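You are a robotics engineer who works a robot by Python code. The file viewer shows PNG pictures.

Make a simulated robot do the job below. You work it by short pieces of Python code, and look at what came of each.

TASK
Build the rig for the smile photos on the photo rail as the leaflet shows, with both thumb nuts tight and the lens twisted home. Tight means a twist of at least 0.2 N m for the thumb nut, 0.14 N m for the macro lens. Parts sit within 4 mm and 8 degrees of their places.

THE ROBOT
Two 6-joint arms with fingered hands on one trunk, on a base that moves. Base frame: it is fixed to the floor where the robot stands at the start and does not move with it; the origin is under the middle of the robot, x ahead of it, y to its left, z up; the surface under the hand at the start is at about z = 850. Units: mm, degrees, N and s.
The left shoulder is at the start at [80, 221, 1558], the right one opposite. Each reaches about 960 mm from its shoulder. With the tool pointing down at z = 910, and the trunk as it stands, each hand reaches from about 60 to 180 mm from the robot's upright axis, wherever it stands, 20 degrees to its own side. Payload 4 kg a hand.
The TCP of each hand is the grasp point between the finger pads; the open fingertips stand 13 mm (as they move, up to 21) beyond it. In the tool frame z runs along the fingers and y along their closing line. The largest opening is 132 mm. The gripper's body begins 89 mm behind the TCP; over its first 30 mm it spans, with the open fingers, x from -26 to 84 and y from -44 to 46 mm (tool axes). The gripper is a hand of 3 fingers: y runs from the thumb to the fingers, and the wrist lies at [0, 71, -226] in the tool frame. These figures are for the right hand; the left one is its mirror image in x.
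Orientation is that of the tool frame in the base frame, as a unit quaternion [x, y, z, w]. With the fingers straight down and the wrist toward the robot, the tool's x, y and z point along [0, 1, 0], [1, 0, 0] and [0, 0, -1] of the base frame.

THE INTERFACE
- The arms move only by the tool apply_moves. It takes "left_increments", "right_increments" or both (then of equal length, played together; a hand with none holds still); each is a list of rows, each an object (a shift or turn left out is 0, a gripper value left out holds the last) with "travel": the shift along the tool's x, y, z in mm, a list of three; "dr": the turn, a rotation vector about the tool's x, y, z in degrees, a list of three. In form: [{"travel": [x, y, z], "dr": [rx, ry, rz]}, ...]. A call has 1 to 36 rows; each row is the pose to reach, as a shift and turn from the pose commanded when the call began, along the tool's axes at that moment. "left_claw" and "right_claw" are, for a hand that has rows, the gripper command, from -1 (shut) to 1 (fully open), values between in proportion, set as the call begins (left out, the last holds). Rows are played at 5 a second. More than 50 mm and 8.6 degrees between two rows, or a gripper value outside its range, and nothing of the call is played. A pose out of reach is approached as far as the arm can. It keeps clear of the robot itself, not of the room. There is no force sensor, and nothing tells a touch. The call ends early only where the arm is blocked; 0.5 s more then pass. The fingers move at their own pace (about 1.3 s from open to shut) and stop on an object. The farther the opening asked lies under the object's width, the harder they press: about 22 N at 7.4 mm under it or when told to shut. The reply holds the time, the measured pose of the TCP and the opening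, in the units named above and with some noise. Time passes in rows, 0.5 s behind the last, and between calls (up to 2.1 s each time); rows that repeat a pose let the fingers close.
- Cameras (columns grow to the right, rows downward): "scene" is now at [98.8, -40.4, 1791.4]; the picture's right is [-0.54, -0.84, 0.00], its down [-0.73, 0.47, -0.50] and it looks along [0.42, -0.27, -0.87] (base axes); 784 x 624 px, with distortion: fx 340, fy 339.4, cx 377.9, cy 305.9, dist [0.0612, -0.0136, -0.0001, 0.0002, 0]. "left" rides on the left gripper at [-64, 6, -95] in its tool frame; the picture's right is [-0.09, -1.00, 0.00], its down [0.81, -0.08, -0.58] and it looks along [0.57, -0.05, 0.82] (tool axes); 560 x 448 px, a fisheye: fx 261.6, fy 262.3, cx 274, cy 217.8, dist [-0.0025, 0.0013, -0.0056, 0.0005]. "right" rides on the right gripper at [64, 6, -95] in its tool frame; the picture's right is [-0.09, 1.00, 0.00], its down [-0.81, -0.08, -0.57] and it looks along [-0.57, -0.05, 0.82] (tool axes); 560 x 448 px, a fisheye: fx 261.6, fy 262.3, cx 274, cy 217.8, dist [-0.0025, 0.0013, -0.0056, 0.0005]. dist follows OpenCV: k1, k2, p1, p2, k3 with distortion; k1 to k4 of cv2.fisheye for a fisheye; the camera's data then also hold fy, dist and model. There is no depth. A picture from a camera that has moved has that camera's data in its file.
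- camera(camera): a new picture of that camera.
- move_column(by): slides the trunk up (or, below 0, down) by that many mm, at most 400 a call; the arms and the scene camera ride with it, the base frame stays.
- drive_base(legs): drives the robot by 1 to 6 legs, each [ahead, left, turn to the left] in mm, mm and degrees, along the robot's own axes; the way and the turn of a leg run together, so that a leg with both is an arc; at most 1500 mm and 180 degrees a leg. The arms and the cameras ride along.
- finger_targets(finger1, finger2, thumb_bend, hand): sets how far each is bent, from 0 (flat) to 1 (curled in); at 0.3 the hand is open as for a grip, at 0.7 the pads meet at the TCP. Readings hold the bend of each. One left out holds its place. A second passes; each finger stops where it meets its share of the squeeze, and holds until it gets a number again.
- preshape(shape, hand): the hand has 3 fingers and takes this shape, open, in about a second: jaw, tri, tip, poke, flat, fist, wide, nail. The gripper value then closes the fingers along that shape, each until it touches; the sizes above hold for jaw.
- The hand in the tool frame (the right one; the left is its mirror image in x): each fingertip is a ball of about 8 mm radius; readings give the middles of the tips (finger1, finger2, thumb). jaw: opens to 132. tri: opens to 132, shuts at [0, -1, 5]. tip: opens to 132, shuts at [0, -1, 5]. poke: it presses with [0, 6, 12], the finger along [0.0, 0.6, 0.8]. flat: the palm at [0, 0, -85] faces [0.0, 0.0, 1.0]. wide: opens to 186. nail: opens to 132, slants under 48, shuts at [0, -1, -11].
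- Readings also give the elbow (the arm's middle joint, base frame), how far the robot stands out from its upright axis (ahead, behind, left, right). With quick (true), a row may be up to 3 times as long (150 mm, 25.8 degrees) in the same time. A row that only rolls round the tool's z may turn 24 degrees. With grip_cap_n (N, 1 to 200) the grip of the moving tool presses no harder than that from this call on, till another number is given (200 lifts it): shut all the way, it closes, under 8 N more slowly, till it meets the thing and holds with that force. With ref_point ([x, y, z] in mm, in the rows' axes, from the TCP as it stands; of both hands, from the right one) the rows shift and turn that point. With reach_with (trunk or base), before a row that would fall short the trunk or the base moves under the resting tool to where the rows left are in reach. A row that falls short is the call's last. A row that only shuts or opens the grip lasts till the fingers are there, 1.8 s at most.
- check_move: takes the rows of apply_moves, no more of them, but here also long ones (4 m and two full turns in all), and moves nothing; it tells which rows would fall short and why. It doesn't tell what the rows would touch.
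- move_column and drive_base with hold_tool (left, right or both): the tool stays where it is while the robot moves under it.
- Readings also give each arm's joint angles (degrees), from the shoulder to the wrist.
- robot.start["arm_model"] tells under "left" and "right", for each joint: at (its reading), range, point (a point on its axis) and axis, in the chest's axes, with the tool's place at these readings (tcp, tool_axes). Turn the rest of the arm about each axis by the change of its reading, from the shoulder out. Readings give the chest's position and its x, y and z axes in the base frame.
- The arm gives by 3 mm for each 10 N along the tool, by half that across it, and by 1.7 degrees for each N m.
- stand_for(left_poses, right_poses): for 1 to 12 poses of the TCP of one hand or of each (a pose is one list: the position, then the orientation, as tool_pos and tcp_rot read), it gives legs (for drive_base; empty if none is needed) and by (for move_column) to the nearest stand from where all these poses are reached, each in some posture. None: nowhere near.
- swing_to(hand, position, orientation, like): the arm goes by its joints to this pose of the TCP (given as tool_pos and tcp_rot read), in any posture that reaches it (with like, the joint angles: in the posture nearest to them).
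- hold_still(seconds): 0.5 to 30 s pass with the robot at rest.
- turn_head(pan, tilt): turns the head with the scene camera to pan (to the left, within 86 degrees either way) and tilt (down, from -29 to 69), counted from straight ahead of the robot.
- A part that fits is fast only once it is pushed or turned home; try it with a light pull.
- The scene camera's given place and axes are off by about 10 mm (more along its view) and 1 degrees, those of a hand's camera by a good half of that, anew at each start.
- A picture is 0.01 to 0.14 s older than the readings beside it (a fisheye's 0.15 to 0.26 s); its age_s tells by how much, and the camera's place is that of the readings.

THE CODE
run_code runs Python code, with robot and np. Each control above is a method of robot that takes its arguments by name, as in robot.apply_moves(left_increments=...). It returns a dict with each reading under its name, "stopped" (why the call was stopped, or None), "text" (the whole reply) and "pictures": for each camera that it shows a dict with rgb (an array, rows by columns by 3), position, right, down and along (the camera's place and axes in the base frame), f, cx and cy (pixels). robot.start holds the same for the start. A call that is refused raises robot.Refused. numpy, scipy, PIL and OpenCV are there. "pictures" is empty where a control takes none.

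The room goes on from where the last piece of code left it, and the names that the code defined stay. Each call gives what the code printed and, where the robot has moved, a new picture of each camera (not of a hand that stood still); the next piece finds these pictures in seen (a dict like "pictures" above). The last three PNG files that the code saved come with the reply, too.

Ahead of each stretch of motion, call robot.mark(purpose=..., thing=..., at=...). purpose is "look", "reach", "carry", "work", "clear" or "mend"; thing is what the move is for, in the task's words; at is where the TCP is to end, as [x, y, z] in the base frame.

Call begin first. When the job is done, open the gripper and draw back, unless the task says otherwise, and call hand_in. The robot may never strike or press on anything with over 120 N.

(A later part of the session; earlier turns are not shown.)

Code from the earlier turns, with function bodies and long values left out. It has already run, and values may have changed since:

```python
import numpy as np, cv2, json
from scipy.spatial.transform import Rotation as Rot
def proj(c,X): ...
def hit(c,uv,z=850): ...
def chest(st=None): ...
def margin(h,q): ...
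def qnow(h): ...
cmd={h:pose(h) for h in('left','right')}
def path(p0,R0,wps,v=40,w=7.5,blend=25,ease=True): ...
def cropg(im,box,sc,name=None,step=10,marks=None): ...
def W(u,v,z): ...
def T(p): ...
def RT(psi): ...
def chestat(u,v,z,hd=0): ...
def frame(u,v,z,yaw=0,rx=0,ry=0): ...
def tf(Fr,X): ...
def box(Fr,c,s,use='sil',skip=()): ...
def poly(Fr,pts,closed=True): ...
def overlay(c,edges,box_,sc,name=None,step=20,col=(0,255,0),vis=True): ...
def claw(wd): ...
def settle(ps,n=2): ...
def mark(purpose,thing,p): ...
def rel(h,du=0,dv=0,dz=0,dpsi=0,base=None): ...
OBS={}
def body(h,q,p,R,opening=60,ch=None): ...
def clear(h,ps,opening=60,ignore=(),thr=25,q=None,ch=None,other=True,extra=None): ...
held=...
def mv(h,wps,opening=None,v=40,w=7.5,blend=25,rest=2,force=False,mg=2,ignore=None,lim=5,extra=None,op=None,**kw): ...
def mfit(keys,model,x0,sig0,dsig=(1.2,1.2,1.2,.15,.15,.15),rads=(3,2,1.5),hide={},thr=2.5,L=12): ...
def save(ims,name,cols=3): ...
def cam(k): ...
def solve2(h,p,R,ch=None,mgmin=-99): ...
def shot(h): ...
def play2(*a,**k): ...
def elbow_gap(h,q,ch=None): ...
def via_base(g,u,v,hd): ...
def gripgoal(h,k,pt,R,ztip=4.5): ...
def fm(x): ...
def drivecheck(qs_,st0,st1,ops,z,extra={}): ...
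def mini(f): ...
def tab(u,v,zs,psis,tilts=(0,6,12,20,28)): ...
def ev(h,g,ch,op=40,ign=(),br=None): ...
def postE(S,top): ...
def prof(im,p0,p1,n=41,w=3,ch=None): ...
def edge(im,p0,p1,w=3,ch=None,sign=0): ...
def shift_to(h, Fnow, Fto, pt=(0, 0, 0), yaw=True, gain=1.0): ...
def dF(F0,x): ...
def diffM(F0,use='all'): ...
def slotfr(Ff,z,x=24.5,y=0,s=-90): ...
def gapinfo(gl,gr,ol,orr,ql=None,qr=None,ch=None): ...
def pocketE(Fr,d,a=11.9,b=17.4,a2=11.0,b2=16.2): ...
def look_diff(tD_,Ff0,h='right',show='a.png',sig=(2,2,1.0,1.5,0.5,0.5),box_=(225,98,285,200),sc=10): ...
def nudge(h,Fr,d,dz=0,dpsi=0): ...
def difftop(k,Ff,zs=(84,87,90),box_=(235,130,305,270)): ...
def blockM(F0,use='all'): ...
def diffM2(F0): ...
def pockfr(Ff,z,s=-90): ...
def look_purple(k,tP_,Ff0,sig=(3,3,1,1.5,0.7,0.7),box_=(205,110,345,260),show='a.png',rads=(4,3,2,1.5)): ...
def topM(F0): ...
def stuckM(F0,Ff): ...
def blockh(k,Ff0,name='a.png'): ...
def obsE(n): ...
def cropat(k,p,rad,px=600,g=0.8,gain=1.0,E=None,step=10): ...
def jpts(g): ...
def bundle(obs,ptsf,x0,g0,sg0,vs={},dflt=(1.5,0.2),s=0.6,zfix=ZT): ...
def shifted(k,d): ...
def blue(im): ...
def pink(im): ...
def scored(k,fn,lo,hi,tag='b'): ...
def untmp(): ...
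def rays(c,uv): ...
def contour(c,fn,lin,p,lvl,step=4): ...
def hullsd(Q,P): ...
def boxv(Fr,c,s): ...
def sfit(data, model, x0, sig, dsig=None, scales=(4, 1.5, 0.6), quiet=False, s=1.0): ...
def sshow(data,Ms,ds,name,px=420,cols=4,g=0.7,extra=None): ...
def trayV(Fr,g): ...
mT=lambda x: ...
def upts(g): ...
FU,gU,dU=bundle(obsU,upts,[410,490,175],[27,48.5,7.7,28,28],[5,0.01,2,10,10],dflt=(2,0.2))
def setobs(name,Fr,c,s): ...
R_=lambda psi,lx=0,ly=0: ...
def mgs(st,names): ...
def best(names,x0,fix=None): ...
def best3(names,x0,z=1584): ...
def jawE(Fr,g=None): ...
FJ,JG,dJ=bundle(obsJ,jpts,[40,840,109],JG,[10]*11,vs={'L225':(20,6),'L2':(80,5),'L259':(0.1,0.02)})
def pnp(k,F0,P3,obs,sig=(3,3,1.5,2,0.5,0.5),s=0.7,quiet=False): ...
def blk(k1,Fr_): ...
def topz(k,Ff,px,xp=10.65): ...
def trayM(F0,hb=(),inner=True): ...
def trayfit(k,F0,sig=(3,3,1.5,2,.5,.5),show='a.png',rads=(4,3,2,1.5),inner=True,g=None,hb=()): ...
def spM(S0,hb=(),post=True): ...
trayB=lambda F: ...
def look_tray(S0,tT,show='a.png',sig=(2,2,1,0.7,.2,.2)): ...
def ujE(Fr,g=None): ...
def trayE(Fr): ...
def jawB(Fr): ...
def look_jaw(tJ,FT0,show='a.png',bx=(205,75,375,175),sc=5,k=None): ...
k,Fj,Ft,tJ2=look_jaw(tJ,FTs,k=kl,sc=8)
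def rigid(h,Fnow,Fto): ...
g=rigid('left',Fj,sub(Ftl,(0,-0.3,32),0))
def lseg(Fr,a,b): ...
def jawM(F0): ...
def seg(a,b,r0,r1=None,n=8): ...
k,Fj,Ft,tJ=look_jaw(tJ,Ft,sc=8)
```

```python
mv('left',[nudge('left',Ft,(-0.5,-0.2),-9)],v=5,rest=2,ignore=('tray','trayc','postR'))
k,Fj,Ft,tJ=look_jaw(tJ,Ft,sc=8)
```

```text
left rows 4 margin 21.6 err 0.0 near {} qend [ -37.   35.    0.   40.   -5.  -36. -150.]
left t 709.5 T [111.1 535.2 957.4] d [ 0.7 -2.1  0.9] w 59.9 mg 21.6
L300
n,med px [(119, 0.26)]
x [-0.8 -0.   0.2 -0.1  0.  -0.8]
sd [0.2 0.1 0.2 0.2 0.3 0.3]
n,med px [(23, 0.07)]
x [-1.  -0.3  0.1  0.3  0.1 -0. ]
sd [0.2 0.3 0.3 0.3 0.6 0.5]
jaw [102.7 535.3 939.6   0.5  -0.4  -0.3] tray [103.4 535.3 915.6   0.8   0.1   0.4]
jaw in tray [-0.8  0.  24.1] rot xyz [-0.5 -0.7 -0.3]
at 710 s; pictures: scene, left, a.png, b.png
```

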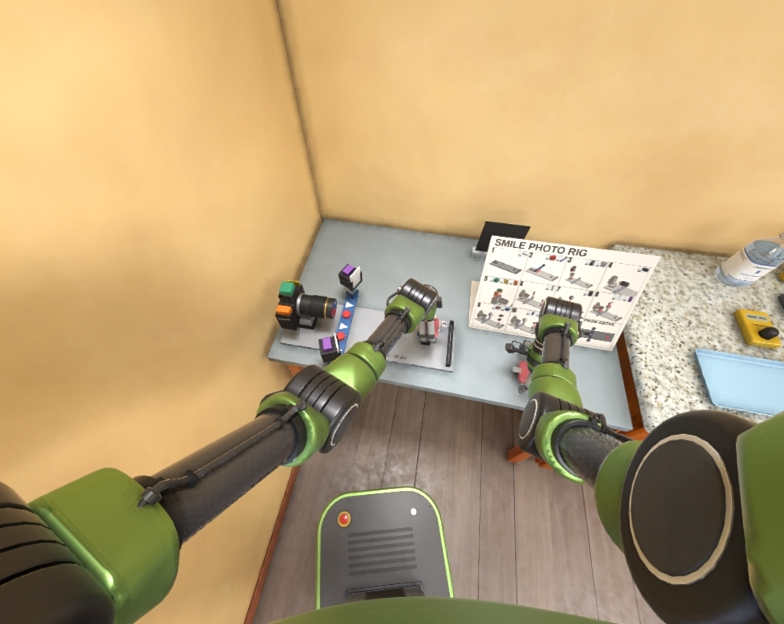

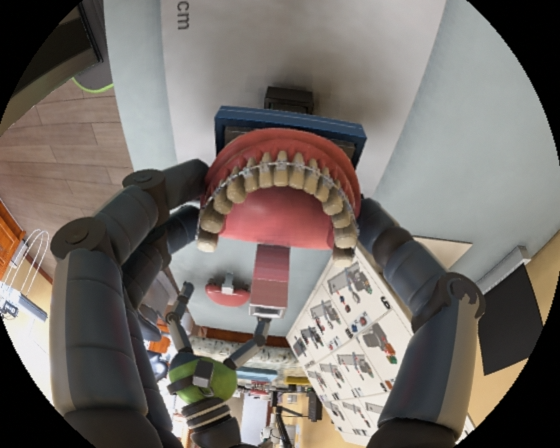

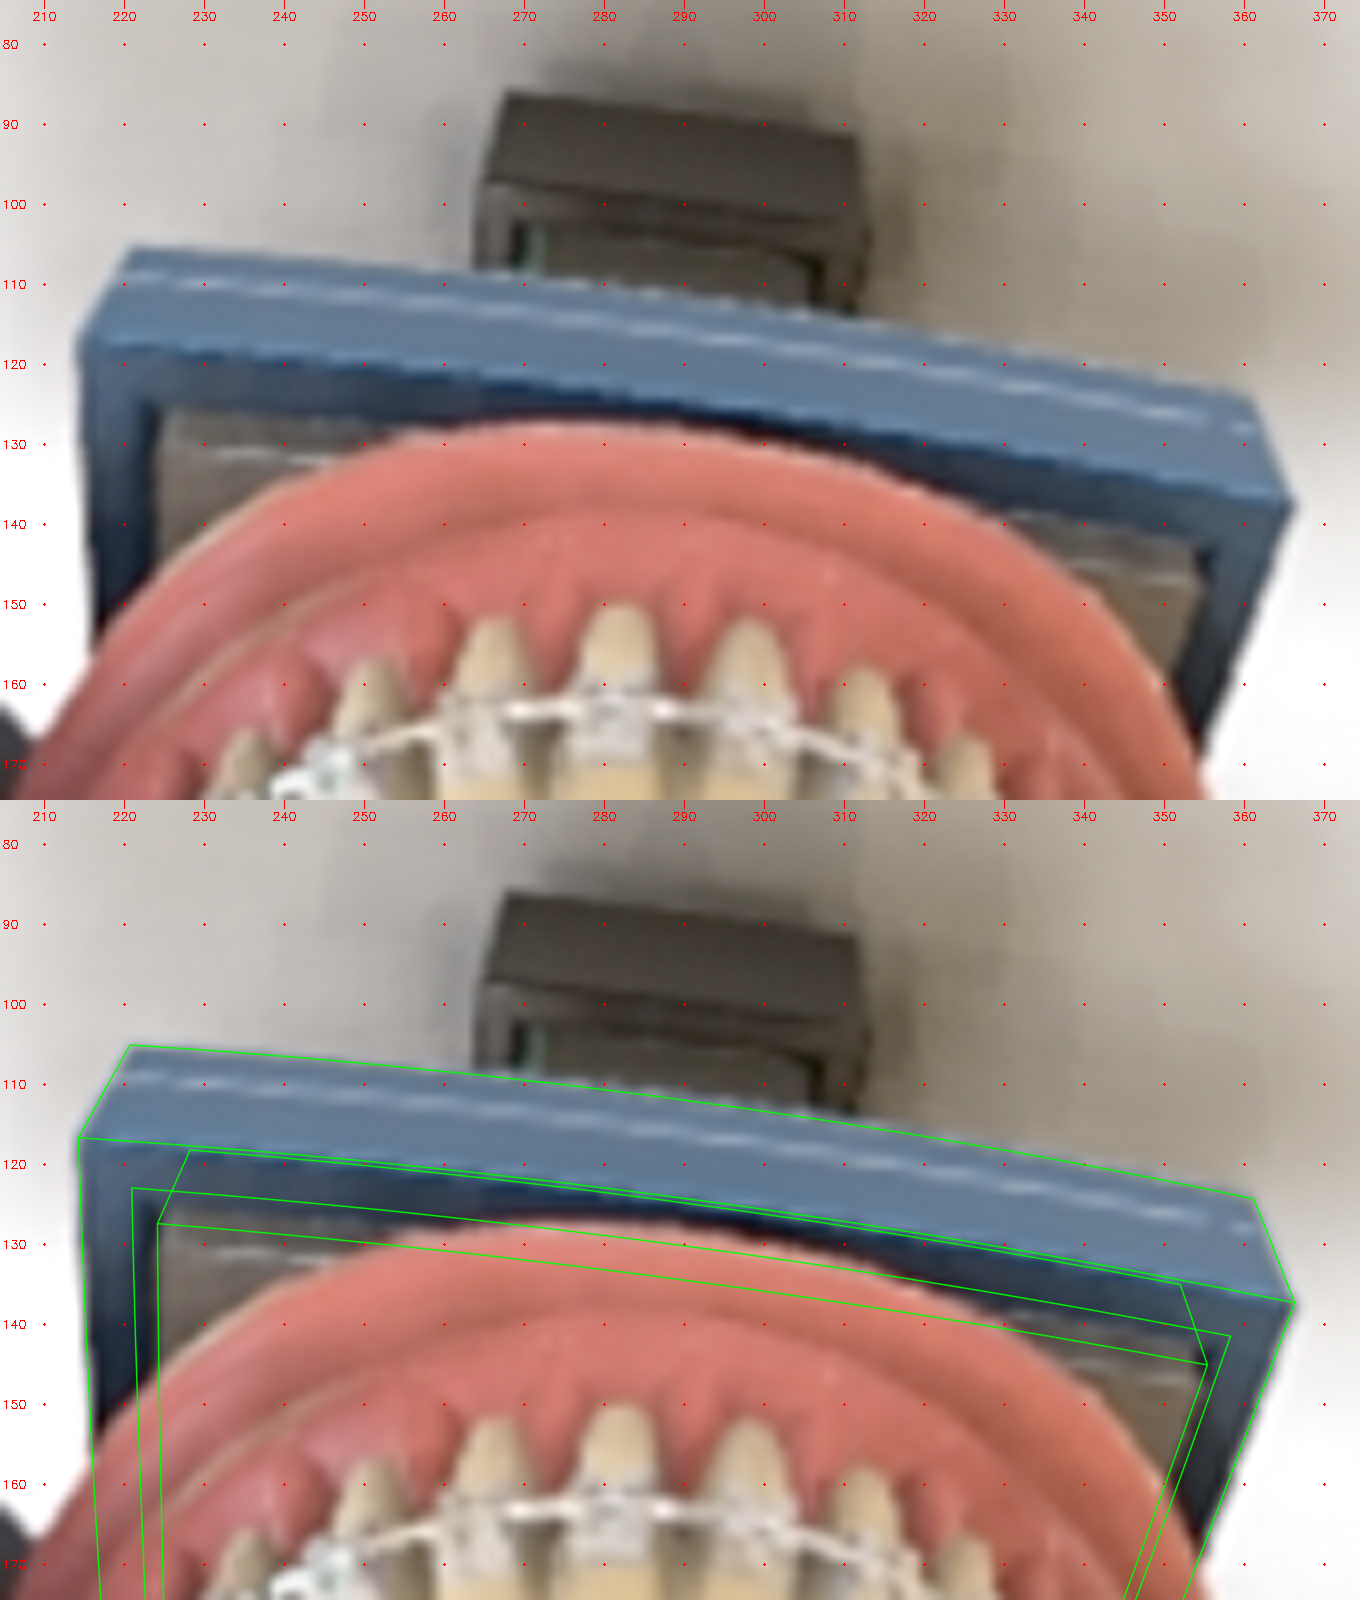

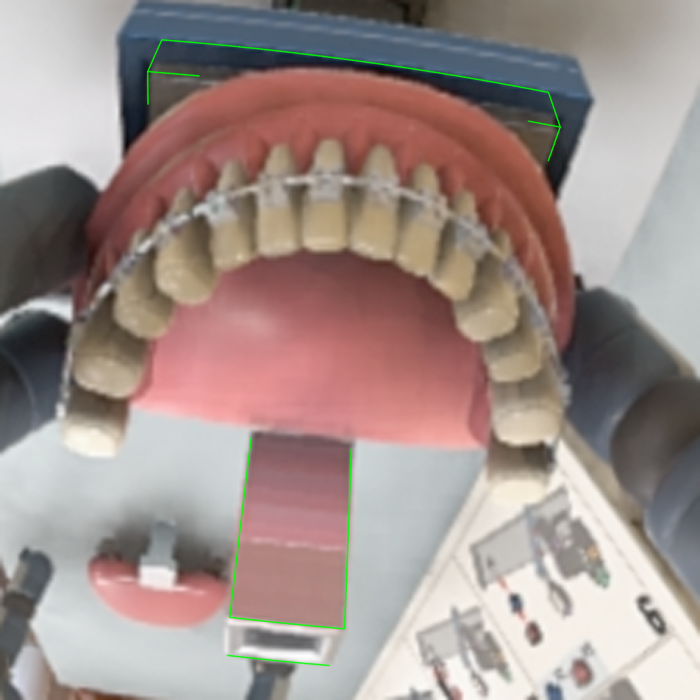

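```python
mv('left',[nudge('left',Ft,(0.2,0),-4.5)],v=3,rest=1,ignore=('tray','trayc','postR'))
k2=shot('left')
save([cropg(cam(k)['rgb'],(195,85,385,330),4),cropg(cam(k2)['rgb'],(195,85,385,330),4)],'a.png',cols=2)
```

```text
left rows 4 margin 21.8 err 0.0 near {} qend [ -37.   36.    0.   38.   -5.  -35. -150.]
left t 710.7 T [112.2 535.7 954.8] d [ 1.6 -1.6  2.8] w 59.9 mg 21.8
L301
at 711 s; pictures: scene, a.png
```

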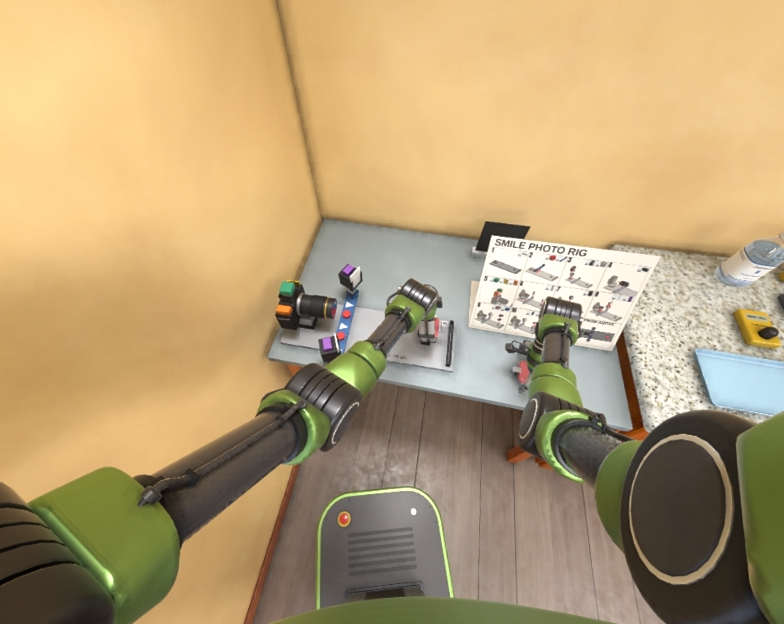

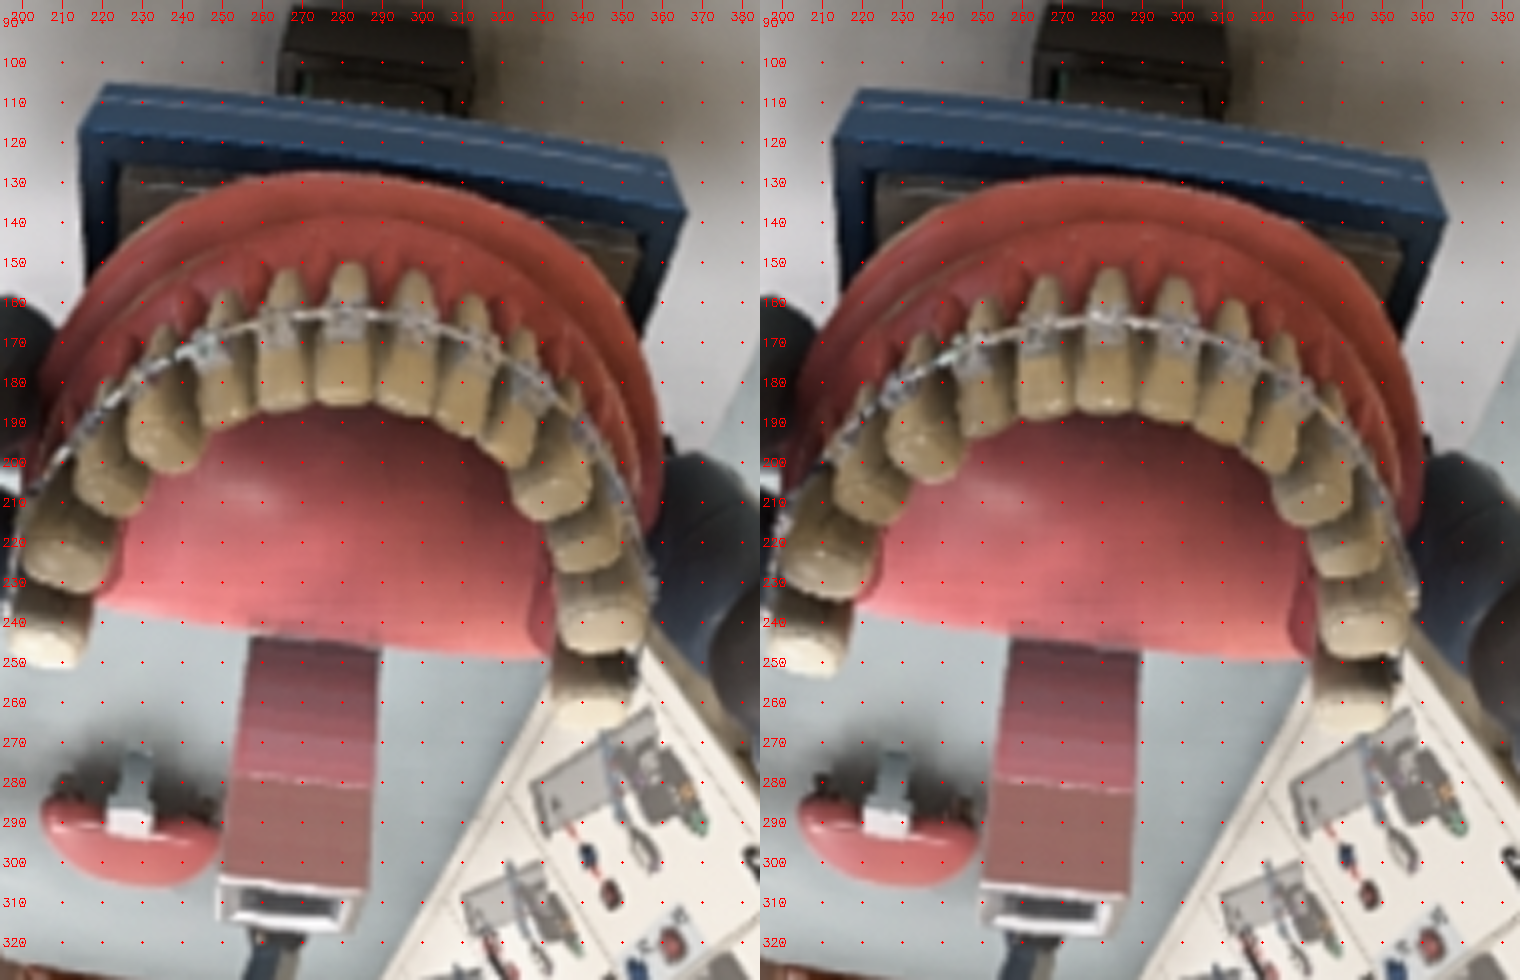

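```python
def onplane(k,Fr,px,ax,val):
    c=cam(k); a=np.array(c['position']); b=hit(c,px,700.); d=b-a
    al=Fr[1].T@(a-Fr[0]); dl=Fr[1].T@d; s=(val-al[ax])/dl[ax]; return (al+s*dl).round(1)
Ft296=frame(103.4,535.8,917.7,0.7)
a=onplane('L296',Ft296,(236.5,113),2,29); print(a)
for px in [(239,113),(242,113)]: print(onplane('L296',Ft296,px,1,a[1]+0.4))
a=onplane('L296',Ft296,(351,126),2,29); print(a)
for px in [(348,126),(344.3,126)]: print(onplane('L296',Ft296,px,1,a[1]-0.4))
# jaw height in the tray now, from foot's top edge + post
def jawM2(F0):
    def m(x):
        Fr=dF(F0,x); f,fh,px,s,zt=JG[:5]; fh=8.0
        E=lseg(Fr,(-f,-f,fh),(-f+4.5,-f,fh))+lseg(Fr,(-f,f,fh),(-f+5,f,fh))
        E+=lseg(Fr,(px-s,-s,16),(px-s,-s,zt))+lseg(Fr,(px-s,s,16),(px-s,s,zt))+lseg(Fr,(px-s,-s,zt),(px-s,s,zt))+lseg(Fr,(px+s,-s,zt),(px+s,s,zt))
        return E,[]
    return m
obs={'FRt':(223.3,131.3),'FLt':(355,148.3),'Pfr':(249,305.3),'Pfl':(286.7,309.3),'Ml':(342.3,261.7),'Mr':(204.3,247),'Nl':(345.3,240),'Nr':(209,225)}
Fj,tJ3=pnp(k2,held(k2,tJ2),jpts(JG),obs,sig=(2,2,2,1,1,2))
x,B2=mfit([k2],lambda x:(box(dF(Ft,x),(0,0,24),(55.9,55.9,10),'sil'),[(a_,b_,s_+2) for a_,b_,s_ in jawB(Fj)[:1]]),[0]*6,(2,2,2,1.5,.7,.5),dsig=(),rads=(4,3,2,1.5),L=6)
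Ft=dF(Ft,x); print('jaw in tray',(Ft[1].T@(Fj[0]-Ft[0])).round(1),(Rot.from_matrix(Ft[1].T@Fj[1]).as_rotvec()*57.3).round(1))
c=dict(cam(k2)); c['rgb']=(255*np.clip(c['rgb']/255*1.6,0,1)**.6).astype(np.uint8)
save([cropg(c['rgb'],(208,100,258,160),14),cropg(c['rgb'],(322,115,372,175),14)],'a.png',cols=2)
```

```text
[-20.6 -25.   29. ]
[-18.6 -24.6  24.7]
[-14.4 -24.6  15.8]
[-22.2  25.1  29. ]
[-20.4  24.7  25.8]
[-17.2  24.7  19.8]
x [ 0.3 -0.4  1.   0.  -0.1 -1.1] rms 0.57 pose [105.8 536.  938.8   0.8  -0.2  -1.2] in hand [-10.5  -1.4  14.5]
n,med px [(63, 0.26)]
x [ 1.4  0.7  0.1  0.2 -0.1  0.2]
sd [0.2 0.3 0.3 0.3 0.6 0.5]
jaw in tray [ 0.7  0.  23.2] [-0.2 -1.8 -0.2]
at 711 s; pictures: a.png
```

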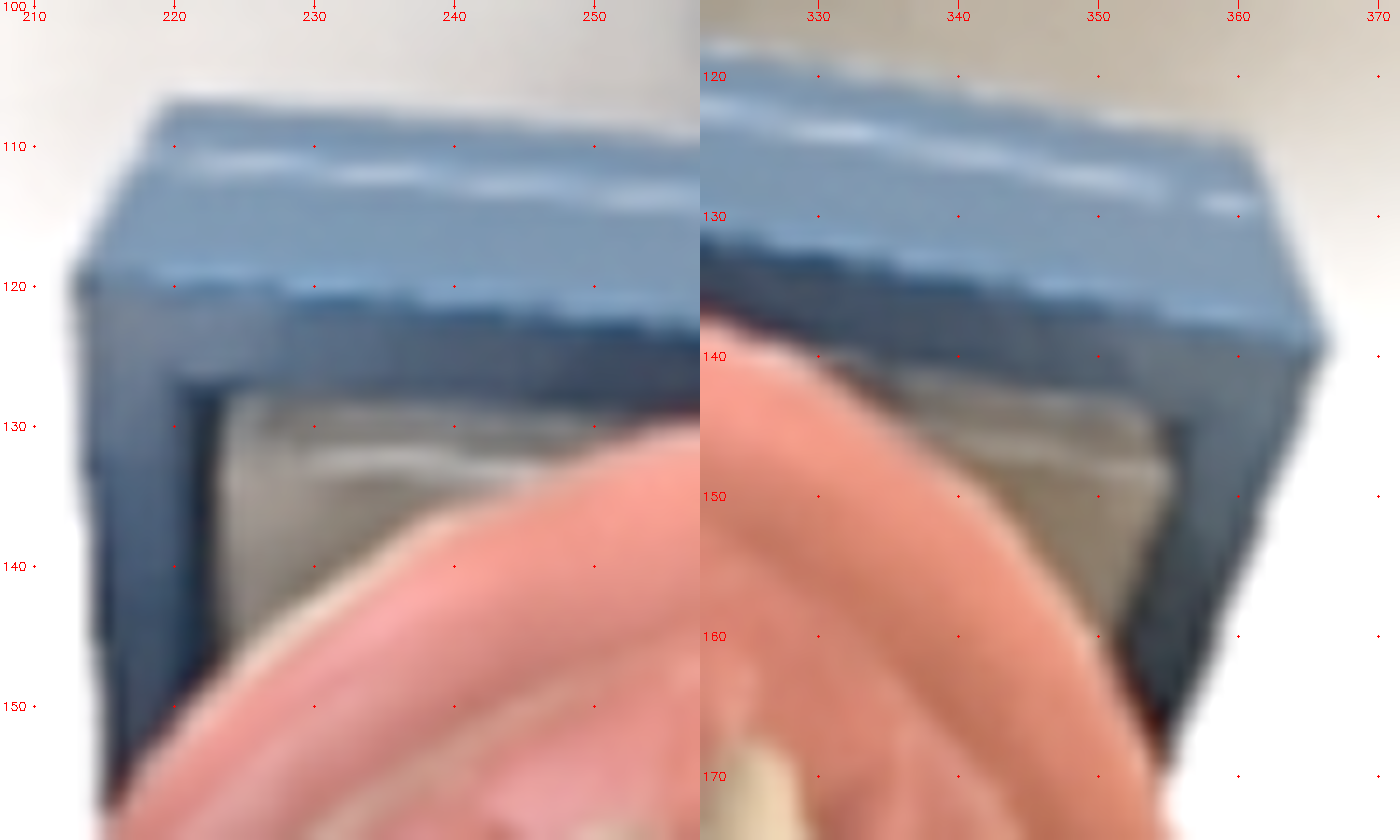

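```python
kr=shot('right'); c=cam(kr)
save([cropg(c['rgb'],(200,125,350,280),6),overlay(c,ujE(FU),(200,125,350,280),6,step=10)],'a.png',cols=2)
```

```text
R302
at 711 s; pictures: a.png
```

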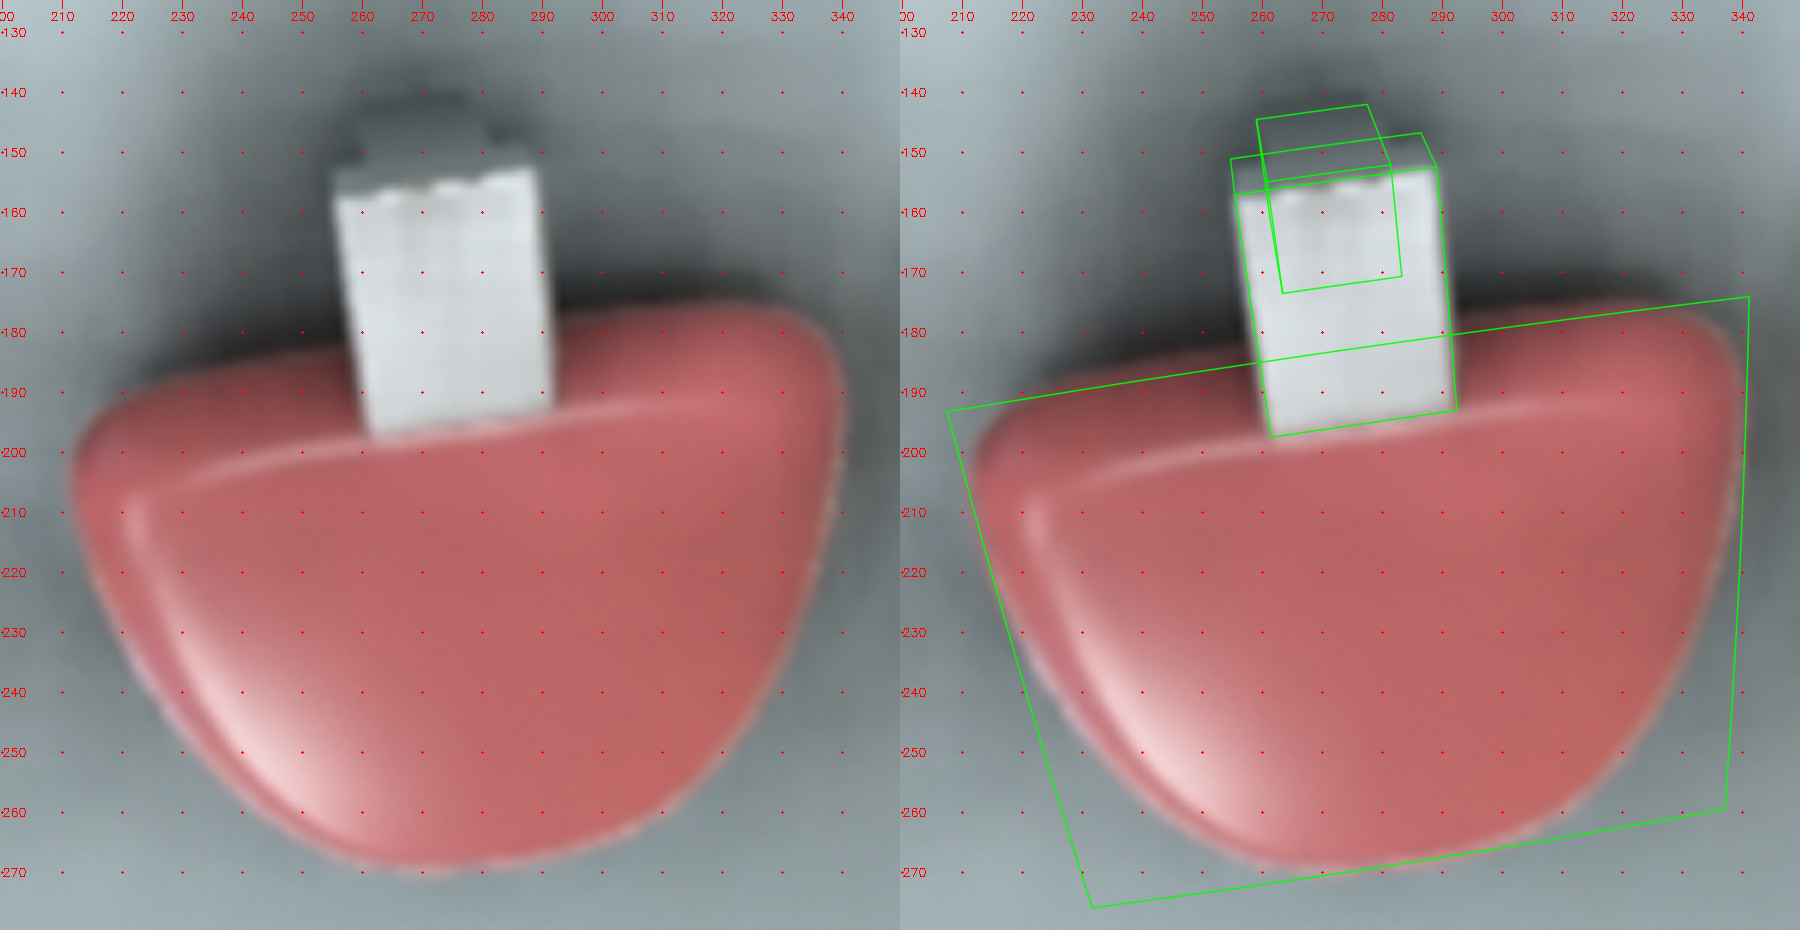

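```python
FJs=frame(104.9,535.7,938.3,1.0)
setobs('ljaw',FJs,(0,0,20),(60,66,27)); setobs('ljpost',FJs,(40.9,0,27),(16,16,38))
print(OBS['backdrop'],OBS['leaflet'],OBS['bdholder'],OBS['slot'])
for st in [(93,-70,17),(100,100,10),(103,230,8),(90,250,10),(150,240,0),(200,240,0),(60,240,-10)]:
    ch_=chestat(st[0],st[1],1586,st[2])
    print(st)
    for h in ('right','left'):
        for psi in (0,180):
            print('  ',h,'pick',psi,[ev(h,(W(302.7,934,z),RT(psi)),ch_,20,('backdrop',)) for z in (998,1040)])
        for psi in (-88.6,91.4):
            print('  ',h,'place',psi,[ev(h,(W(177.2,536.4,z),RT(psi)),ch_,20,()) for z in (1015,1050)])
```

```text
((array([ 787.6, -586.2,  927.8]), array([[-0.3,  0.9,  0. ],
       [-0.9, -0.3,  0. ],
       [ 0. ,  0. ,  1. ]])), array([69.5,  2. , 76. ])) ((array([ 521.2, -644.9,  987.5]), array([[-0.3,  0.8,  0.5],
       [-1. , -0.3, -0.1],
       [ 0. , -0.5,  0.9]])), array([212.,   4., 152.])) ((array([ 787.7, -586.5,  864.3]), array([[-0.3,  0.9,  0. ],
       [-0.9, -0.3,  0. ],
       [ 0. ,  0. ,  1. ]])), array([80. , 13.8, 12.5])) ((array([ 451.3, -339.8,  877. ]), array([[-0.3,  1. ,  0. ],
       [-1. , -0.3,  0. ],
       [ 0. ,  0. ,  1. ]])), array([ 6., 74., 11.]))
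(93, -70, 17)
   right pick 0 ['--', '--']
   right pick 180 ['--', '--']
   right place -88.6 ["m20 e81 j4=84 j6=-94 j7=97 {'ljpost/fin': 18}", 'm16 e82 j4=89 j6=-98 j7=100 {}']
   right place 91.4 ["m7 e75 j4=78 j6=-107 j7=-79 {'ljpost/fin': 18}", 'm3 e75 j4=83 j6=-111 j7=-82 {}']
   left pick 0 ['--', '--']
   left pick 180 ['--', '--']
   left place -88.6 ['--', '--']
   left place 91.4 ['--', 'm27 e88 j4=29 j6=-66 j7=102 {}']
(100, 100, 10)
   right pick 0 ['--', '--']
   right pick 180 ['--', '--']
   right place -88.6 ["m21 e42 j4=109 j6=-93 j7=103 {'ljpost/fin': 18}", 'm17 e42 j4=115 j6=-97 j7=107 {}']
   right place 91.4 ['--', '--']
   left pick 0 ['--', '--']
   left pick 180 ['--', '--']
   left place -88.6 ['--', '--']
   left place 91.4 ["m38 e21 j4=86 j6=-76 j7=121 {'ljpost/fin': 18}", 'm33 e21 j4=91 j6=-81 j7=124 {}']
(103, 230, 8)
   right pick 0 ['--', '--']
   right pick 180 ['--', '--']
   right place -88.6 ["m22 e56 j4=124 j6=-85 j7=107 {'ljpost/fin': 18}", 'm17 e56 j4=129 j6=-89 j7=111 {}']
   right place 91.4 ['--', '--']
   left pick 0 ['--', '--']
   left pick 180 ['--', '--']
   left place -88.6 ['--', '--']
   left place 91.4 ["m39 e42 j4=106 j6=-73 j7=132 {'ljpost/fin': 18}", 'm34 e38 j4=112 j6=-78 j7=135 {}']
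(90, 250, 10)
   right pick 0 ['--', '--']
   right pick 180 ['--', '--']
   right place -88.6 ["m19 e51 j4=127 j6=-84 j7=103 {'ljpost/fin': 18}", 'm14 e51 j4=132 j6=-89 j7=107 {}']
   right place 91.4 ['--', '--']
   left pick 0 ['--', '--']
   left pick 180 ['--', '--']
   left place -88.6 ['--', '--']
   left place 91.4 ["m36 e40 j4=106 j6=-72 j7=135 {'ljpost/fin': 18}", 'm33 e36 j4=111 j6=-77 j7=138 {}']
(150, 240, 0)
   right pick 0 ['--', '--']
   right pick 180 ["m1 e94 j4=60 j6=-48 j7=-170 {'wallB/fin': 16}", "m0 e92 j4=68 j6=-56 j7=-171 {'wallB/fin': 16}"]
   right place -88.6 ["m27 e70 j4=119 j6=-79 j7=118 {'ljpost/fin': 18}", 'm21 e69 j4=125 j6=-84 j7=121 {}']
   right place 91.4 ['--', '--']
   left pick 0 ['--', '--']
   left pick 180 ['--', '--']
   left place -88.6 ['--', '--']
   left place 91.4 ["m30 e68 j4=116 j6=-74 j7=129 {'ljpost/fin': 18}", 'm25 e67 j4=121 j6=-79 j7=132 {}']
(200, 240, 0)
   right pick 0 ['--', '--']
   right pick 180 ["m8 e90 j4=58 j6=-48 j7=-163 {'wallB/fin': 16}", "m6 e88 j4=66 j6=-55 j7=-165 {'wallB/fin': 16}"]
   right place -88.6 ["m30 e66 j4=116 j6=-75 j7=126 {'ljpost/fin': 18}", 'm25 e65 j4=121 j6=-81 j7=129 {}']
   right place 91.4 ['--', '--']
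   left pick 0 ['--', '--']
   left pick 180 ['--', "m31 e99 j4=33 j6=-48 j7=-137 {'wallB/fin': 16}"]
   left place -88.6 ['--', '--']
   left place 91.4 ["m27 e72 j4=119 j6=-77 j7=121 {'ljpost/fin': 18}", 'm21 e71 j4=125 j6=-82 j7=124 {}']
(60, 240, -10)
   right pick 0 ['--', '--']
   right pick 180 ['--', '--']
   right place -88.6 ["m22 e59 j4=118 j6=-92 j7=102 {'ljpost/fin': 18}", 'm18 e58 j4=123 j6=-96 j7=106 {}']
   right place 91.4 ['--', '--']
   left pick 0 ['--', '--']
   left pick 180 ['--', '--']
   left place -88.6 ['--', '--']
   left place 91.4 ["m28 e59 j4=112 j6=-68 j7=143 {'ljpost/fin': 18}", 'm25 e57 j4=117 j6=-73 j7=146 {}']
at 711 s; pictures: none, as the robot has not moved
```

```python
print(mini(R_)); print(mini(ev)[:1200]); print(mini(solve2)[:1500])
for ly in (-20,20): print(ly,[ (T(W(0,0,0)+v)-T(W(0,0,0))).round(2) for v in R_(180,0,ly).T])
```

```text
lean lean RT psi (1) lx 'x' (3) ly 'y' (3) RET ;
solve2 h, g 0 [] g 1 [] ch (4) q l0 FOR →q, q; 5 [] 0 bool(<) J J br J q 6 [] br * 0 bool(>) J J q J →s; →q; s J RET '--'; s 0 [] →q; near h, g 0 [] g 1 [] q, op ch, ign ('table',) + 30 ('ignore', 'thr') (8) →n; 'm%d e%d j4=%d j6=%d j7=%d %s' margin h, q (2) elbow_gap h, q ch (3) q 3 [] q 5 [] q 6 [] n t6 % RET ; →q;
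l0 →out; ch J chest (0) 0 [] ch J chest (0) 1 [] MD h [] 'pt' [] 0 [] @ + →sh, ch; J chest (0) 1 [] .T p, R np .array l0 (0, 71, -226.0) (1) @ + sh - @ →d; np .degrees np .arctan2 d 1 [] d 0 [] (2) (1) h 'left' bool(==) J 1 J -1 * →az; ((40, -70, 90), (-40, -70, -90), (0, -70, 0), (10, -60, 160), (-10, -60, -160), (120, -70, 0), (-120, -70, 0), (40, 70, -90), (-40, 70, 90), (0, 70, 0)) FOR →b, c6; →c7; ik h p, R np .array np .clip az -100 100 (3) 10 0 60 b, c6 c7 l7 float (2) ch 60 ('it',) (6) →q; →e; e 0.5 bool(<) J J margin h q (2) mgmin bool(>) J J any q t1 <fn> out (0) (1) J J out .append q (1) J sorted out h t1 <fn> ('key',) (2) RET ;
-20 [array([ 0.9,  0. , -0.3]), array([ 0., -1.,  0.]), array([-0.3, -0. , -0.9])]
20 [array([0.9, 0. , 0.3]), array([ 0., -1.,  0.]), array([ 0.3,  0. , -0.9])]
at 711 s; pictures: none, as the robot has not moved
```

```python
import time,itertools
def best(h,g,ch_):
    s=[q for q in solve2(h,g[0],g[1],ch_) if q[5]<0]
    return s
t0=time.time(); RES=[]
for st in itertools.product((110,170,230),(170,240),(-15,0,15)):
    ch_=chestat(st[0],st[1],1586,st[2])
    for h in ('right','left'):
        for psi,lys in ((180,(0,15,30,-15)),(0,(-15,-30,-45))):
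            for ly in lys:
                a=best(h,(W(302.7,934,997),R_(psi,0,ly)),ch_)
                if not a or margin(h,a[0])<8: continue
                for pl_ in (psi+91.4,psi-88.6):
                    b=best(h,(W(177.2,536.4,1030),R_(pl_,0,ly)),ch_)
                    if not b: continue
                    qa,qb=a[0],b[0]
                    if abs(qa[6]-qb[6])>170: continue
                    RES.append((min(margin(h,qa),margin(h,qb)),st,h,psi,ly,pl_,round(margin(h,qa)),round(margin(h,qb)),round(elbow_gap(h,qb,ch_)),qa[[3,5,6]].round().tolist(),qb[[3,5,6]].round().tolist()))
    if time.time()-t0>100: print('cut',st); break
RES.sort(key=lambda r:-r[0])
for r_ in RES[:45]: print(r_[1:])
```

```text
at 711 s; pictures: none, as the robot has not moved
```

```python
ch_=chestat(200,240,1586,0)
for h in ('right','left'):
  for ly in (0,15,30):
    s=solve2(h,W(302.7,934,997),R_(180,0,ly),ch_)
    print(h,ly,[(q.round().tolist(),round(margin(h,q))) for q in s])
print(len(RES),time.time()-t0)
```

```text
right 0 [([-12.0, 29.0, 0.0, 58.0, -11.0, -48.0, -163.0], 9)]
right 15 [([-18.0, 33.0, 0.0, 50.0, -30.0, -51.0, -155.0], 17), ([-18.0, 33.0, 0.0, 50.0, 150.0, 51.0, 25.0], 14)]
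right 30 [([-23.0, 41.0, 0.0, 33.0, 130.0, 52.0, 37.0], 31), ([-23.0, 41.0, 0.0, 33.0, -50.0, -52.0, -143.0], 29)]
left 0 []
left 15 [([-26.0, 42.0, 0.0, 33.0, -10.0, -34.0, -142.0], 30)]
left 30 [([-21.0, 38.0, 0.0, 38.0, 15.0, -29.0, -158.0], 14)]
0 46.95106363296509
at 711 s; pictures: none, as the robot has not moved
```

```python
def show1(h,g,ch_):
    s=[q for q in solve2(h,g[0],g[1],ch_) if q[5]<0]
    return '--' if not s else 'm%d j4=%d j5=%d j6=%d j7=%d'%(margin(h,s[0]),s[0][3],s[0][4],s[0][5],s[0][6])
for st in [(200,240,0),(260,240,0),(260,200,-15),(300,240,0),(200,240,-20),(150,240,-15)]:
    ch_=chestat(st[0],st[1],1586,st[2]); print(st)
    for ly in (15,30,45,60):
        print('  L',ly,show1('left',(W(302.7,934,997),R_(180,0,ly)),ch_),'|',show1('left',(W(177.2,536.4,1040),R_(271.4,0,ly)),ch_))
    for ly in (-15,-30):
        print('  R',ly,show1('right',(W(302.7,934,997),R_(180,0,ly)),ch_),'|',show1('right',(W(177.2,536.4,1040),R_(91.4,0,ly)),ch_))
print(robot.start['arm_model']['right'] if False else [j['range'] for j in robot.start['arm_model']['right']['joints']] if 'joints' in robot.start['arm_model']['right'] else robot.start['arm_model']['right'].keys())
```

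```text
(200, 240, 0)
  L 15 m29 j4=33 j5=-10 j6=-34 j7=-142 | --
  L 30 m14 j4=38 j5=15 j6=-28 j7=-157 | --
  L 45 m0 j4=31 j5=55 j6=-23 j7=171 | --
  L 60 -- | --
  R -15 -- | --
  R -30 -- | --
(260, 240, 0)
  L 15 m20 j4=46 j5=-3 j6=-39 j7=-151 | --
  L 30 m6 j4=47 j5=20 j6=-34 j7=-165 | --
  L 45 m1 j4=39 j5=53 j6=-30 j7=170 | --
  L 60 -- | --
  R -15 m7 j4=56 j5=4 j6=-43 j7=-164 | --
  R -30 -- | --
(260, 200, -15)
  L 15 m16 j4=55 j5=-1 j6=-43 j7=-155 | --
  L 30 m4 j4=55 j5=21 j6=-38 j7=-167 | --
  L 45 -- | --
  L 60 m27 j4=29 j5=86 j6=-38 j7=144 | --
  R -15 -- | --
  R -30 -- | --
(300, 240, 0)
  L 15 m14 j4=52 j5=0 j6=-41 j7=-157 | --
  L 30 m1 j4=51 j5=24 j6=-37 j7=-170 | --
  L 45 m3 j4=42 j5=54 j6=-34 j7=168 | --
  L 60 -- | --
  R -15 m13 j4=52 j5=0 j6=-41 j7=-158 | --
  R -30 m0 j4=51 j5=24 j6=-37 j7=-171 | --
(200, 240, -20)
  L 15 m25 j4=66 j5=-7 j6=-47 j7=-146 | --
  L 30 m16 j4=67 j5=12 j6=-40 j7=-155 | --
  L 45 -- | --
  L 60 m9 j4=52 j5=74 j6=-33 j7=162 | --
  R -15 -- | --
  R -30 -- | --
(150, 240, -15)
  L 15 m33 j4=52 j5=-12 j6=-43 j7=-138 | --
  L 30 m24 j4=55 j5=7 j6=-35 j7=-147 | --
  L 45 m4 j4=52 j5=37 j6=-27 j7=-167 | --
  L 60 m16 j4=40 j5=82 j6=-26 j7=155 | --
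  R -15 -- | --
  R -30 m12 j4=14 j5=51 j6=-32 j7=151 | --
dict_keys(['at', 'range', 'point', 'axis', 'slides', 'tcp', 'tool_axes'])
at 711 s; pictures: none, as the robot has not moved
```

```python
print(mini(drivecheck)[:1500]); print(mini(via_base))
def relpose(st,ahead,left,z,psi_rel,lx=0,ly=0):
    a=np.radians(st[2]); u=st[0]-ahead*np.sin(a)-left*np.cos(a); v=st[1]+ahead*np.cos(a)-left*np.sin(a)
    return (W(u,v,z),R_(st[2]+psi_rel,lx,ly))
N2=(93,-70,17); ch=chest(); ST=(220,235,0); chS=chestat(ST[0],ST[1],1586,ST[2])
for ah,lf,z in [(100,300,1000),(100,330,1000),(150,330,1050),(200,280,1080),(60,330,980),(250,270,1100)]:
    for pr_ in (-180,-135,-100):
        g=relpose(N2,ah,lf,z,pr_); g2=relpose(ST,ah,lf,z,pr_)
        print((ah,lf,z,pr_),T(g[0]).round(),ev('left',g,ch,70),'|',T(g2[0]).round(),ev('left',g2,chS,70))
```

```text
qs_ .items (0) FOR →h, q; m0 →o; np .linspace 0 1 15 (3) FOR →s; np .array st0 (1) 1 s - * np .array st1 (1) s * + →st; chestat st 0 [] st 1 [] z, st 2 [] (4) →ch; fk h, q ch (3) None 2 →p, R; near h, p R, q ops, h [] ch 60 ('thr',) (7) .items (0) FOR →k_, d; min o .get k_ 99 (2) d (2) o, k_ →; J h, extra J J np .c_ extra, h [] None None s2 None 3 s2 t2 [] R .T @ p + extra, h [] None None s2 3 t2 [] t2 [] →S; OBS .items (0) FOR →k_; →ob; sdf S ob (2) .min (0) →d; d 60 bool(<) J J min o .get k_ '/load' + 99 (2) int d (1) (2) o, k_ '/load' + →; J J print h, o (2) J RET None;
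rpose (0) →p0, R0_; Rot .from_euler 'z' hd np .degrees TA (1) + True ('degrees',) (3) .as_matrix (0) →R1, R0_; R1 .T @ →D, p0; D, g 0 [] W u, v 0 (3) - @ + D, g 1 [] @ t2 RET ;
(100, 300, 1000, -180) [-223.  -62. 1000.] -- | [ -80.  335. 1000.] --
(100, 300, 1000, -135) [-223.  -62. 1000.] -- | [ -80.  335. 1000.] --
(100, 300, 1000, -100) [-223.  -62. 1000.] m6 e-60 j4=132 j6=-41 j7=-131 {} | [ -80.  335. 1000.] m6 e-60 j4=132 j6=-36 j7=-146 {}
(100, 330, 1000, -180) [-252.  -71. 1000.] -- | [-110.  335. 1000.] --
(100, 330, 1000, -135) [-252.  -71. 1000.] -- | [-110.  335. 1000.] --
(100, 330, 1000, -100) [-252.  -71. 1000.] -- | [-110.  335. 1000.] --
(150, 330, 1050, -180) [-266.  -23. 1050.] m8 e-52 j4=138 j6=-93 j7=92 {} | [-110.  385. 1050.] m9 e-52 j4=137 j6=-93 j7=91 {}
(150, 330, 1050, -135) [-266.  -23. 1050.] m6 e-60 j4=140 j6=-52 j7=145 {} | [-110.  385. 1050.] m6 e-60 j4=140 j6=-52 j7=144 {'diffN/fin': 24}
(150, 330, 1050, -100) [-266.  -23. 1050.] m6 e-60 j4=140 j6=-62 j7=-125 {} | [-110.  385. 1050.] m7 e-60 j4=139 j6=-61 j7=-127 {}
(200, 280, 1080, -180) [-233.   39. 1080.] m2 e-60 j4=144 j6=-69 j7=125 {} | [ -60.  435. 1080.] m2 e-60 j4=144 j6=-69 j7=123 {}
(200, 280, 1080, -135) [-233.   39. 1080.] m1 e8 j4=145 j6=-62 j7=-135 {} | [ -60.  435. 1080.] m1 e3 j4=145 j6=-61 j7=-137 {}
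(200, 280, 1080, -100) [-233.   39. 1080.] m3 e56 j4=143 j6=-94 j7=-98 {} | [ -60.  435. 1080.] m3 e56 j4=143 j6=-93 j7=-99 {}
(60, 330, 980, -180) [-240. -109.  980.] -- | [-110.  295.  980.] --
(60, 330, 980, -135) [-240. -109.  980.] -- | [-110.  295.  980.] --
(60, 330, 980, -100) [-240. -109.  980.] -- | [-110.  295.  980.] --
(250, 270, 1100, -180) [-238.   90. 1100.] m0 e-60 j4=146 j6=-66 j7=152 {} | [ -50.  485. 1100.] m0 e-60 j4=146 j6=-66 j7=151 {}
(250, 270, 1100, -135) [-238.   90. 1100.] m1 e44 j4=145 j6=-75 j7=-134 {} | [ -50.  485. 1100.] m1 e43 j4=145 j6=-74 j7=-134 {}
(250, 270, 1100, -100) [-238.   90. 1100.] m4 e56 j4=142 j6=-102 j7=-103 {} | [ -50.  485. 1100.] m4 e56 j4=142 j6=-102 j7=-104 {}
at 711 s; pictures: none, as the robot has not moved
```

```python
ST=(270,235,0); chS=chestat(ST[0],ST[1],1586,ST[2])
for ly in (0,10,20):
    print(ly,ev('right',(W(302.7,934,997),R_(180,0,ly)),chS,20,('backdrop',)),ev('right',(W(302.7,934,1035),R_(180,0,ly)),chS,20,('backdrop',)),'|',ev('right',(W(177.2,536.4,1045),R_(-88.6,0,ly)),chS,20))
gpl=(W(177.2,536.4,1045),R_(-88.6,0,10))
for ah,lf,z in [(300,300,1130),(330,280,1130),(330,310,1130),(300,300,1100)]:
    for pr_ in (-150,-130,-110):
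        g=relpose(N2,ah,lf,z,pr_); g2=relpose(ST,ah,lf,z,pr_)
        print((ah,lf,z,pr_),T(g[0]).round(),ev('left',g,ch,70),'|',T(g2[0]).round(),ev('left',g2,chS,70), end=' ')
        try: print(gapinfo(g2,gpl,70,20,ch=chS))
        except Exception as e: print('gap err',e)
```

```text
0 m18 e92 j4=48 j6=-46 j7=-153 {'wallB/fin': 16} m16 e89 j4=57 j6=-53 j7=-155 {'wallB/fin': 16} | m33 e46 j4=113 j6=-76 j7=137 {}
10 m24 e96 j4=41 j6=-48 j7=-147 {'wallB/fin': 16} m19 e91 j4=51 j6=-55 j7=-152 {'wallB/fin': 16} | m30 e59 j4=116 j6=-68 j7=137 {}
20 m22 e99 j4=24 j6=-47 j7=-137 {'wallB/fin': 16} m24 e95 j4=41 j6=-56 j7=-147 {'wallB/fin': 16} | m28 e72 j4=118 j6=-60 j7=139 {}
(300, 300, 1130, -150) [-282.  129. 1130.] m0 e0 j4=146 j6=-76 j7=-166 {} | [ -30.  535. 1130.] m0 e-1 j4=146 j6=-75 j7=-166 {} [(111, 'fin', 'fin', [2.0, 504.0, 1125.0], 8.0, [125.0, 527.0, 1088.0], 12.0), (115, 'fin', 'hand', [9.0, 492.0, 1174.0], 12.0, [160.0, 518.0, 1148.0], 28.0)]
(300, 300, 1130, -130) [-282.  129. 1130.] m1 e21 j4=145 j6=-84 j7=-142 {} | [ -30.  535. 1130.] m2 e21 j4=144 j6=-84 j7=-143 {} [(99, 'fin', 'fin', [18.0, 511.0, 1140.0], 9.0, [131.0, 525.0, 1103.0], 11.666666666666666), (100, 'fin', 'hand', [21.0, 508.0, 1174.0], 12.0, [160.0, 518.0, 1148.0], 28.0)]
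(300, 300, 1130, -110) [-282.  129. 1130.] m4 e34 j4=142 j6=-97 j7=-125 {'wallL/fin': 27} | [ -30.  535. 1130.] m4 e34 j4=142 j6=-97 j7=-125 {} [(93, 'fin', 'fin', [23.0, 528.0, 1140.0], 9.0, [131.0, 525.0, 1103.0], 11.666666666666666), (94, 'fin', 'hand', [28.0, 527.0, 1174.0], 12.0, [160.0, 518.0, 1148.0], 28.0)]
(330, 280, 1130, -150) [-271.  164. 1130.] m3 e26 j4=143 j6=-80 j7=-159 {} | [ -10.  565. 1130.] m3 e25 j4=143 j6=-79 j7=-159 {} [(89, 'fin', 'fin', [24.0, 530.0, 1132.0], 8.5, [125.0, 527.0, 1088.0], 12.0), (93, 'fin', 'hand', [29.0, 522.0, 1174.0], 12.0, [160.0, 518.0, 1148.0], 28.0)]
(330, 280, 1130, -130) [-271.  164. 1130.] m5 e40 j4=141 j6=-89 j7=-138 {} | [ -10.  565. 1130.] m5 e39 j4=141 j6=-89 j7=-138 {} [(80, 'fin', 'fin', [38.0, 541.0, 1140.0], 9.0, [131.0, 525.0, 1103.0], 11.666666666666666), (82, 'fin', 'hand', [41.0, 538.0, 1174.0], 12.0, [160.0, 518.0, 1148.0], 28.0)]
(330, 280, 1130, -110) [-271.  164. 1130.] m7 e44 j4=139 j6=-102 j7=-122 {} | [ -10.  565. 1130.] m7 e44 j4=139 j6=-101 j7=-122 {} [(80, 'fin', 'fin', [43.0, 558.0, 1140.0], 9.0, [131.0, 525.0, 1103.0], 11.666666666666666), (81, 'fin', 'hand', [48.0, 557.0, 1174.0], 12.0, [160.0, 518.0, 1148.0], 28.0)]
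(330, 310, 1130, -150) [-300.  155. 1130.] m4 e8 j4=142 j6=-78 j7=-167 {'wallL/hand': 18, 'wallL/fin': 24} | [ -40.  565. 1130.] m4 e8 j4=142 j6=-78 j7=-167 {} [(117, 'fin', 'fin', [-3.0, 526.0, 1140.0], 9.0, [125.0, 527.0, 1088.0], 12.0), (122, 'fin', 'hand', [-1.0, 522.0, 1174.0], 12.0, [160.0, 518.0, 1148.0], 28.0)]
(330, 310, 1130, -130) [-300.  155. 1130.] m5 e24 j4=141 j6=-86 j7=-145 {'wallL/fin': 14} | [ -40.  565. 1130.] m5 e23 j4=141 j6=-86 j7=-145 {} [(108, 'fin', 'fin', [8.0, 541.0, 1140.0], 9.0, [125.0, 527.0, 1088.0], 12.0), (111, 'fin', 'hand', [11.0, 538.0, 1174.0], 12.0, [160.0, 518.0, 1148.0], 28.0)]
(330, 310, 1130, -110) [-300.  155. 1130.] m7 e34 j4=139 j6=-98 j7=-127 {'wallL/fin': 9} | [ -40.  565. 1130.] m7 e33 j4=139 j6=-97 j7=-127 {} [(106, 'fin', 'fin', [13.0, 558.0, 1140.0], 9.0, [125.0, 527.0, 1088.0], 12.0), (109, 'fin', 'hand', [18.0, 557.0, 1174.0], 12.0, [160.0, 518.0, 1148.0], 28.0)]
(300, 300, 1100, -150) [-282.  129. 1100.] m5 e-2 j4=141 j6=-70 j7=-165 {} | [ -30.  535. 1100.] m5 e-3 j4=141 j6=-70 j7=-165 {} [(103, 'fin', 'fin', [7.0, 496.0, 1110.0], 9.0, [125.0, 527.0, 1088.0], 12.0), (113, 'fin', 'hand', [9.0, 492.0, 1144.0], 12.0, [160.0, 518.0, 1148.0], 28.0)]
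(300, 300, 1100, -130) [-282.  129. 1100.] m6 e20 j4=140 j6=-79 j7=-140 {} | [ -30.  535. 1100.] m6 e19 j4=140 j6=-79 j7=-140 {} [(90, 'fin', 'fin', [18.0, 511.0, 1110.0], 9.0, [125.0, 527.0, 1088.0], 12.0), (97, 'arm', 'arm', [43.0, 496.0, 1317.0], 48.0, [204.0, 507.0, 1214.0], 45.0)]
(300, 300, 1100, -110) [-282.  129. 1100.] m8 e34 j4=138 j6=-92 j7=-121 {'wallL/fin': 27} | [ -30.  535. 1100.] m8 e33 j4=138 j6=-92 j7=-121 {} [(83, 'fin', 'fin', [23.0, 528.0, 1110.0], 9.0, [125.0, 527.0, 1088.0], 12.0), (86, 'arm', 'arm', [54.0, 517.0, 1314.0], 48.0, [204.0, 507.0, 1214.0], 45.0)]
at 711 s; pictures: none, as the robot has not moved
```

```python
UP=upts(gU)
obs={'Bfl':(261.3,197.6),'Bfr':(292.6,193.0),'Bbl':(255.3,157.3),'Bbr':(289.3,152.4)}
try:
    Fu,tu=pnp(kr,FU,UP,obs,sig=(3,3,1.5,2,.3,.3))
except Exception as e: print(e)
c=cam(kr); print({n:np.ravel(proj(c,tf(FU,np.array(p))))[:2].round(1) for n,p in UP.items()})
```

```text
x [-0.3 -0.1 -0.1 -0.   0.  -0. ] rms 0.26 pose [411.9 489.4 851.7 176.5   0.   -0. ] in hand [-23.1  -0.6  34.1]
{'Bfl': array([261.4, 197.4]), 'Bfr': array([292.3, 192.9]), 'Bbl': array([255.2, 156.4]), 'Bbr': array([288.7, 151.8])}
at 711 s; pictures: none, as the robot has not moved
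```

```python
Rg=R_(-3.5,-3)
g=gripgoal('right',kr,tf(Fu,np.array([9,0,17.5])),Rg); print(T(g[0]))
p,R=cmd['right']
PR=settle(path(p,R,[g],v=7,w=2),2)
clear('right',PR,(96,84),ignore=())
PL=[rel('left',0,0,2)]*len(PR)
mark('clear','lower jaw',W(112,535,1000))
r=play2(PL,PR,claw(84),claw(84),pad=True)
kr=shot('right'); kl=shot('left'); c=cam(kr)
save([overlay(c,ujE(Fu),(180,130,370,320),5,step=10),cropg(cam(kl)['rgb'],(170,90,400,330),4)],'a.png',cols=2)
```

```text
[402.3 492.9 875. ]
right rows 7 margin 6.7 err 0.0 near {('table', 'fin'): (8, 4), ('ujaw', 'fin'): (5, 6)} qend [  31.   25.    0.   44.   -7. -106.  -11.]
left t 712.3 pos [ 471.3 -277.2  952.2] d_cmd [-2.2 -0.2 -1.8] rot_err [ 0.2 -0.2  0.1] w 82.8 stopped None q [ -37.6   33.6    0.    42.9   -5.9  -36.9 -149.4]
right t 712.3 pos [ 336.2 -538.2  876.2] d_cmd [-1.7  0.9  1.2] rot_err [-0.1  0.   0.1] w 84.1 stopped None q [  31.3   23.3    0.    47.3   -7.1 -106.6  -11.1]
R303
L304
at 712 s; pictures: scene, right, left, a.png
```

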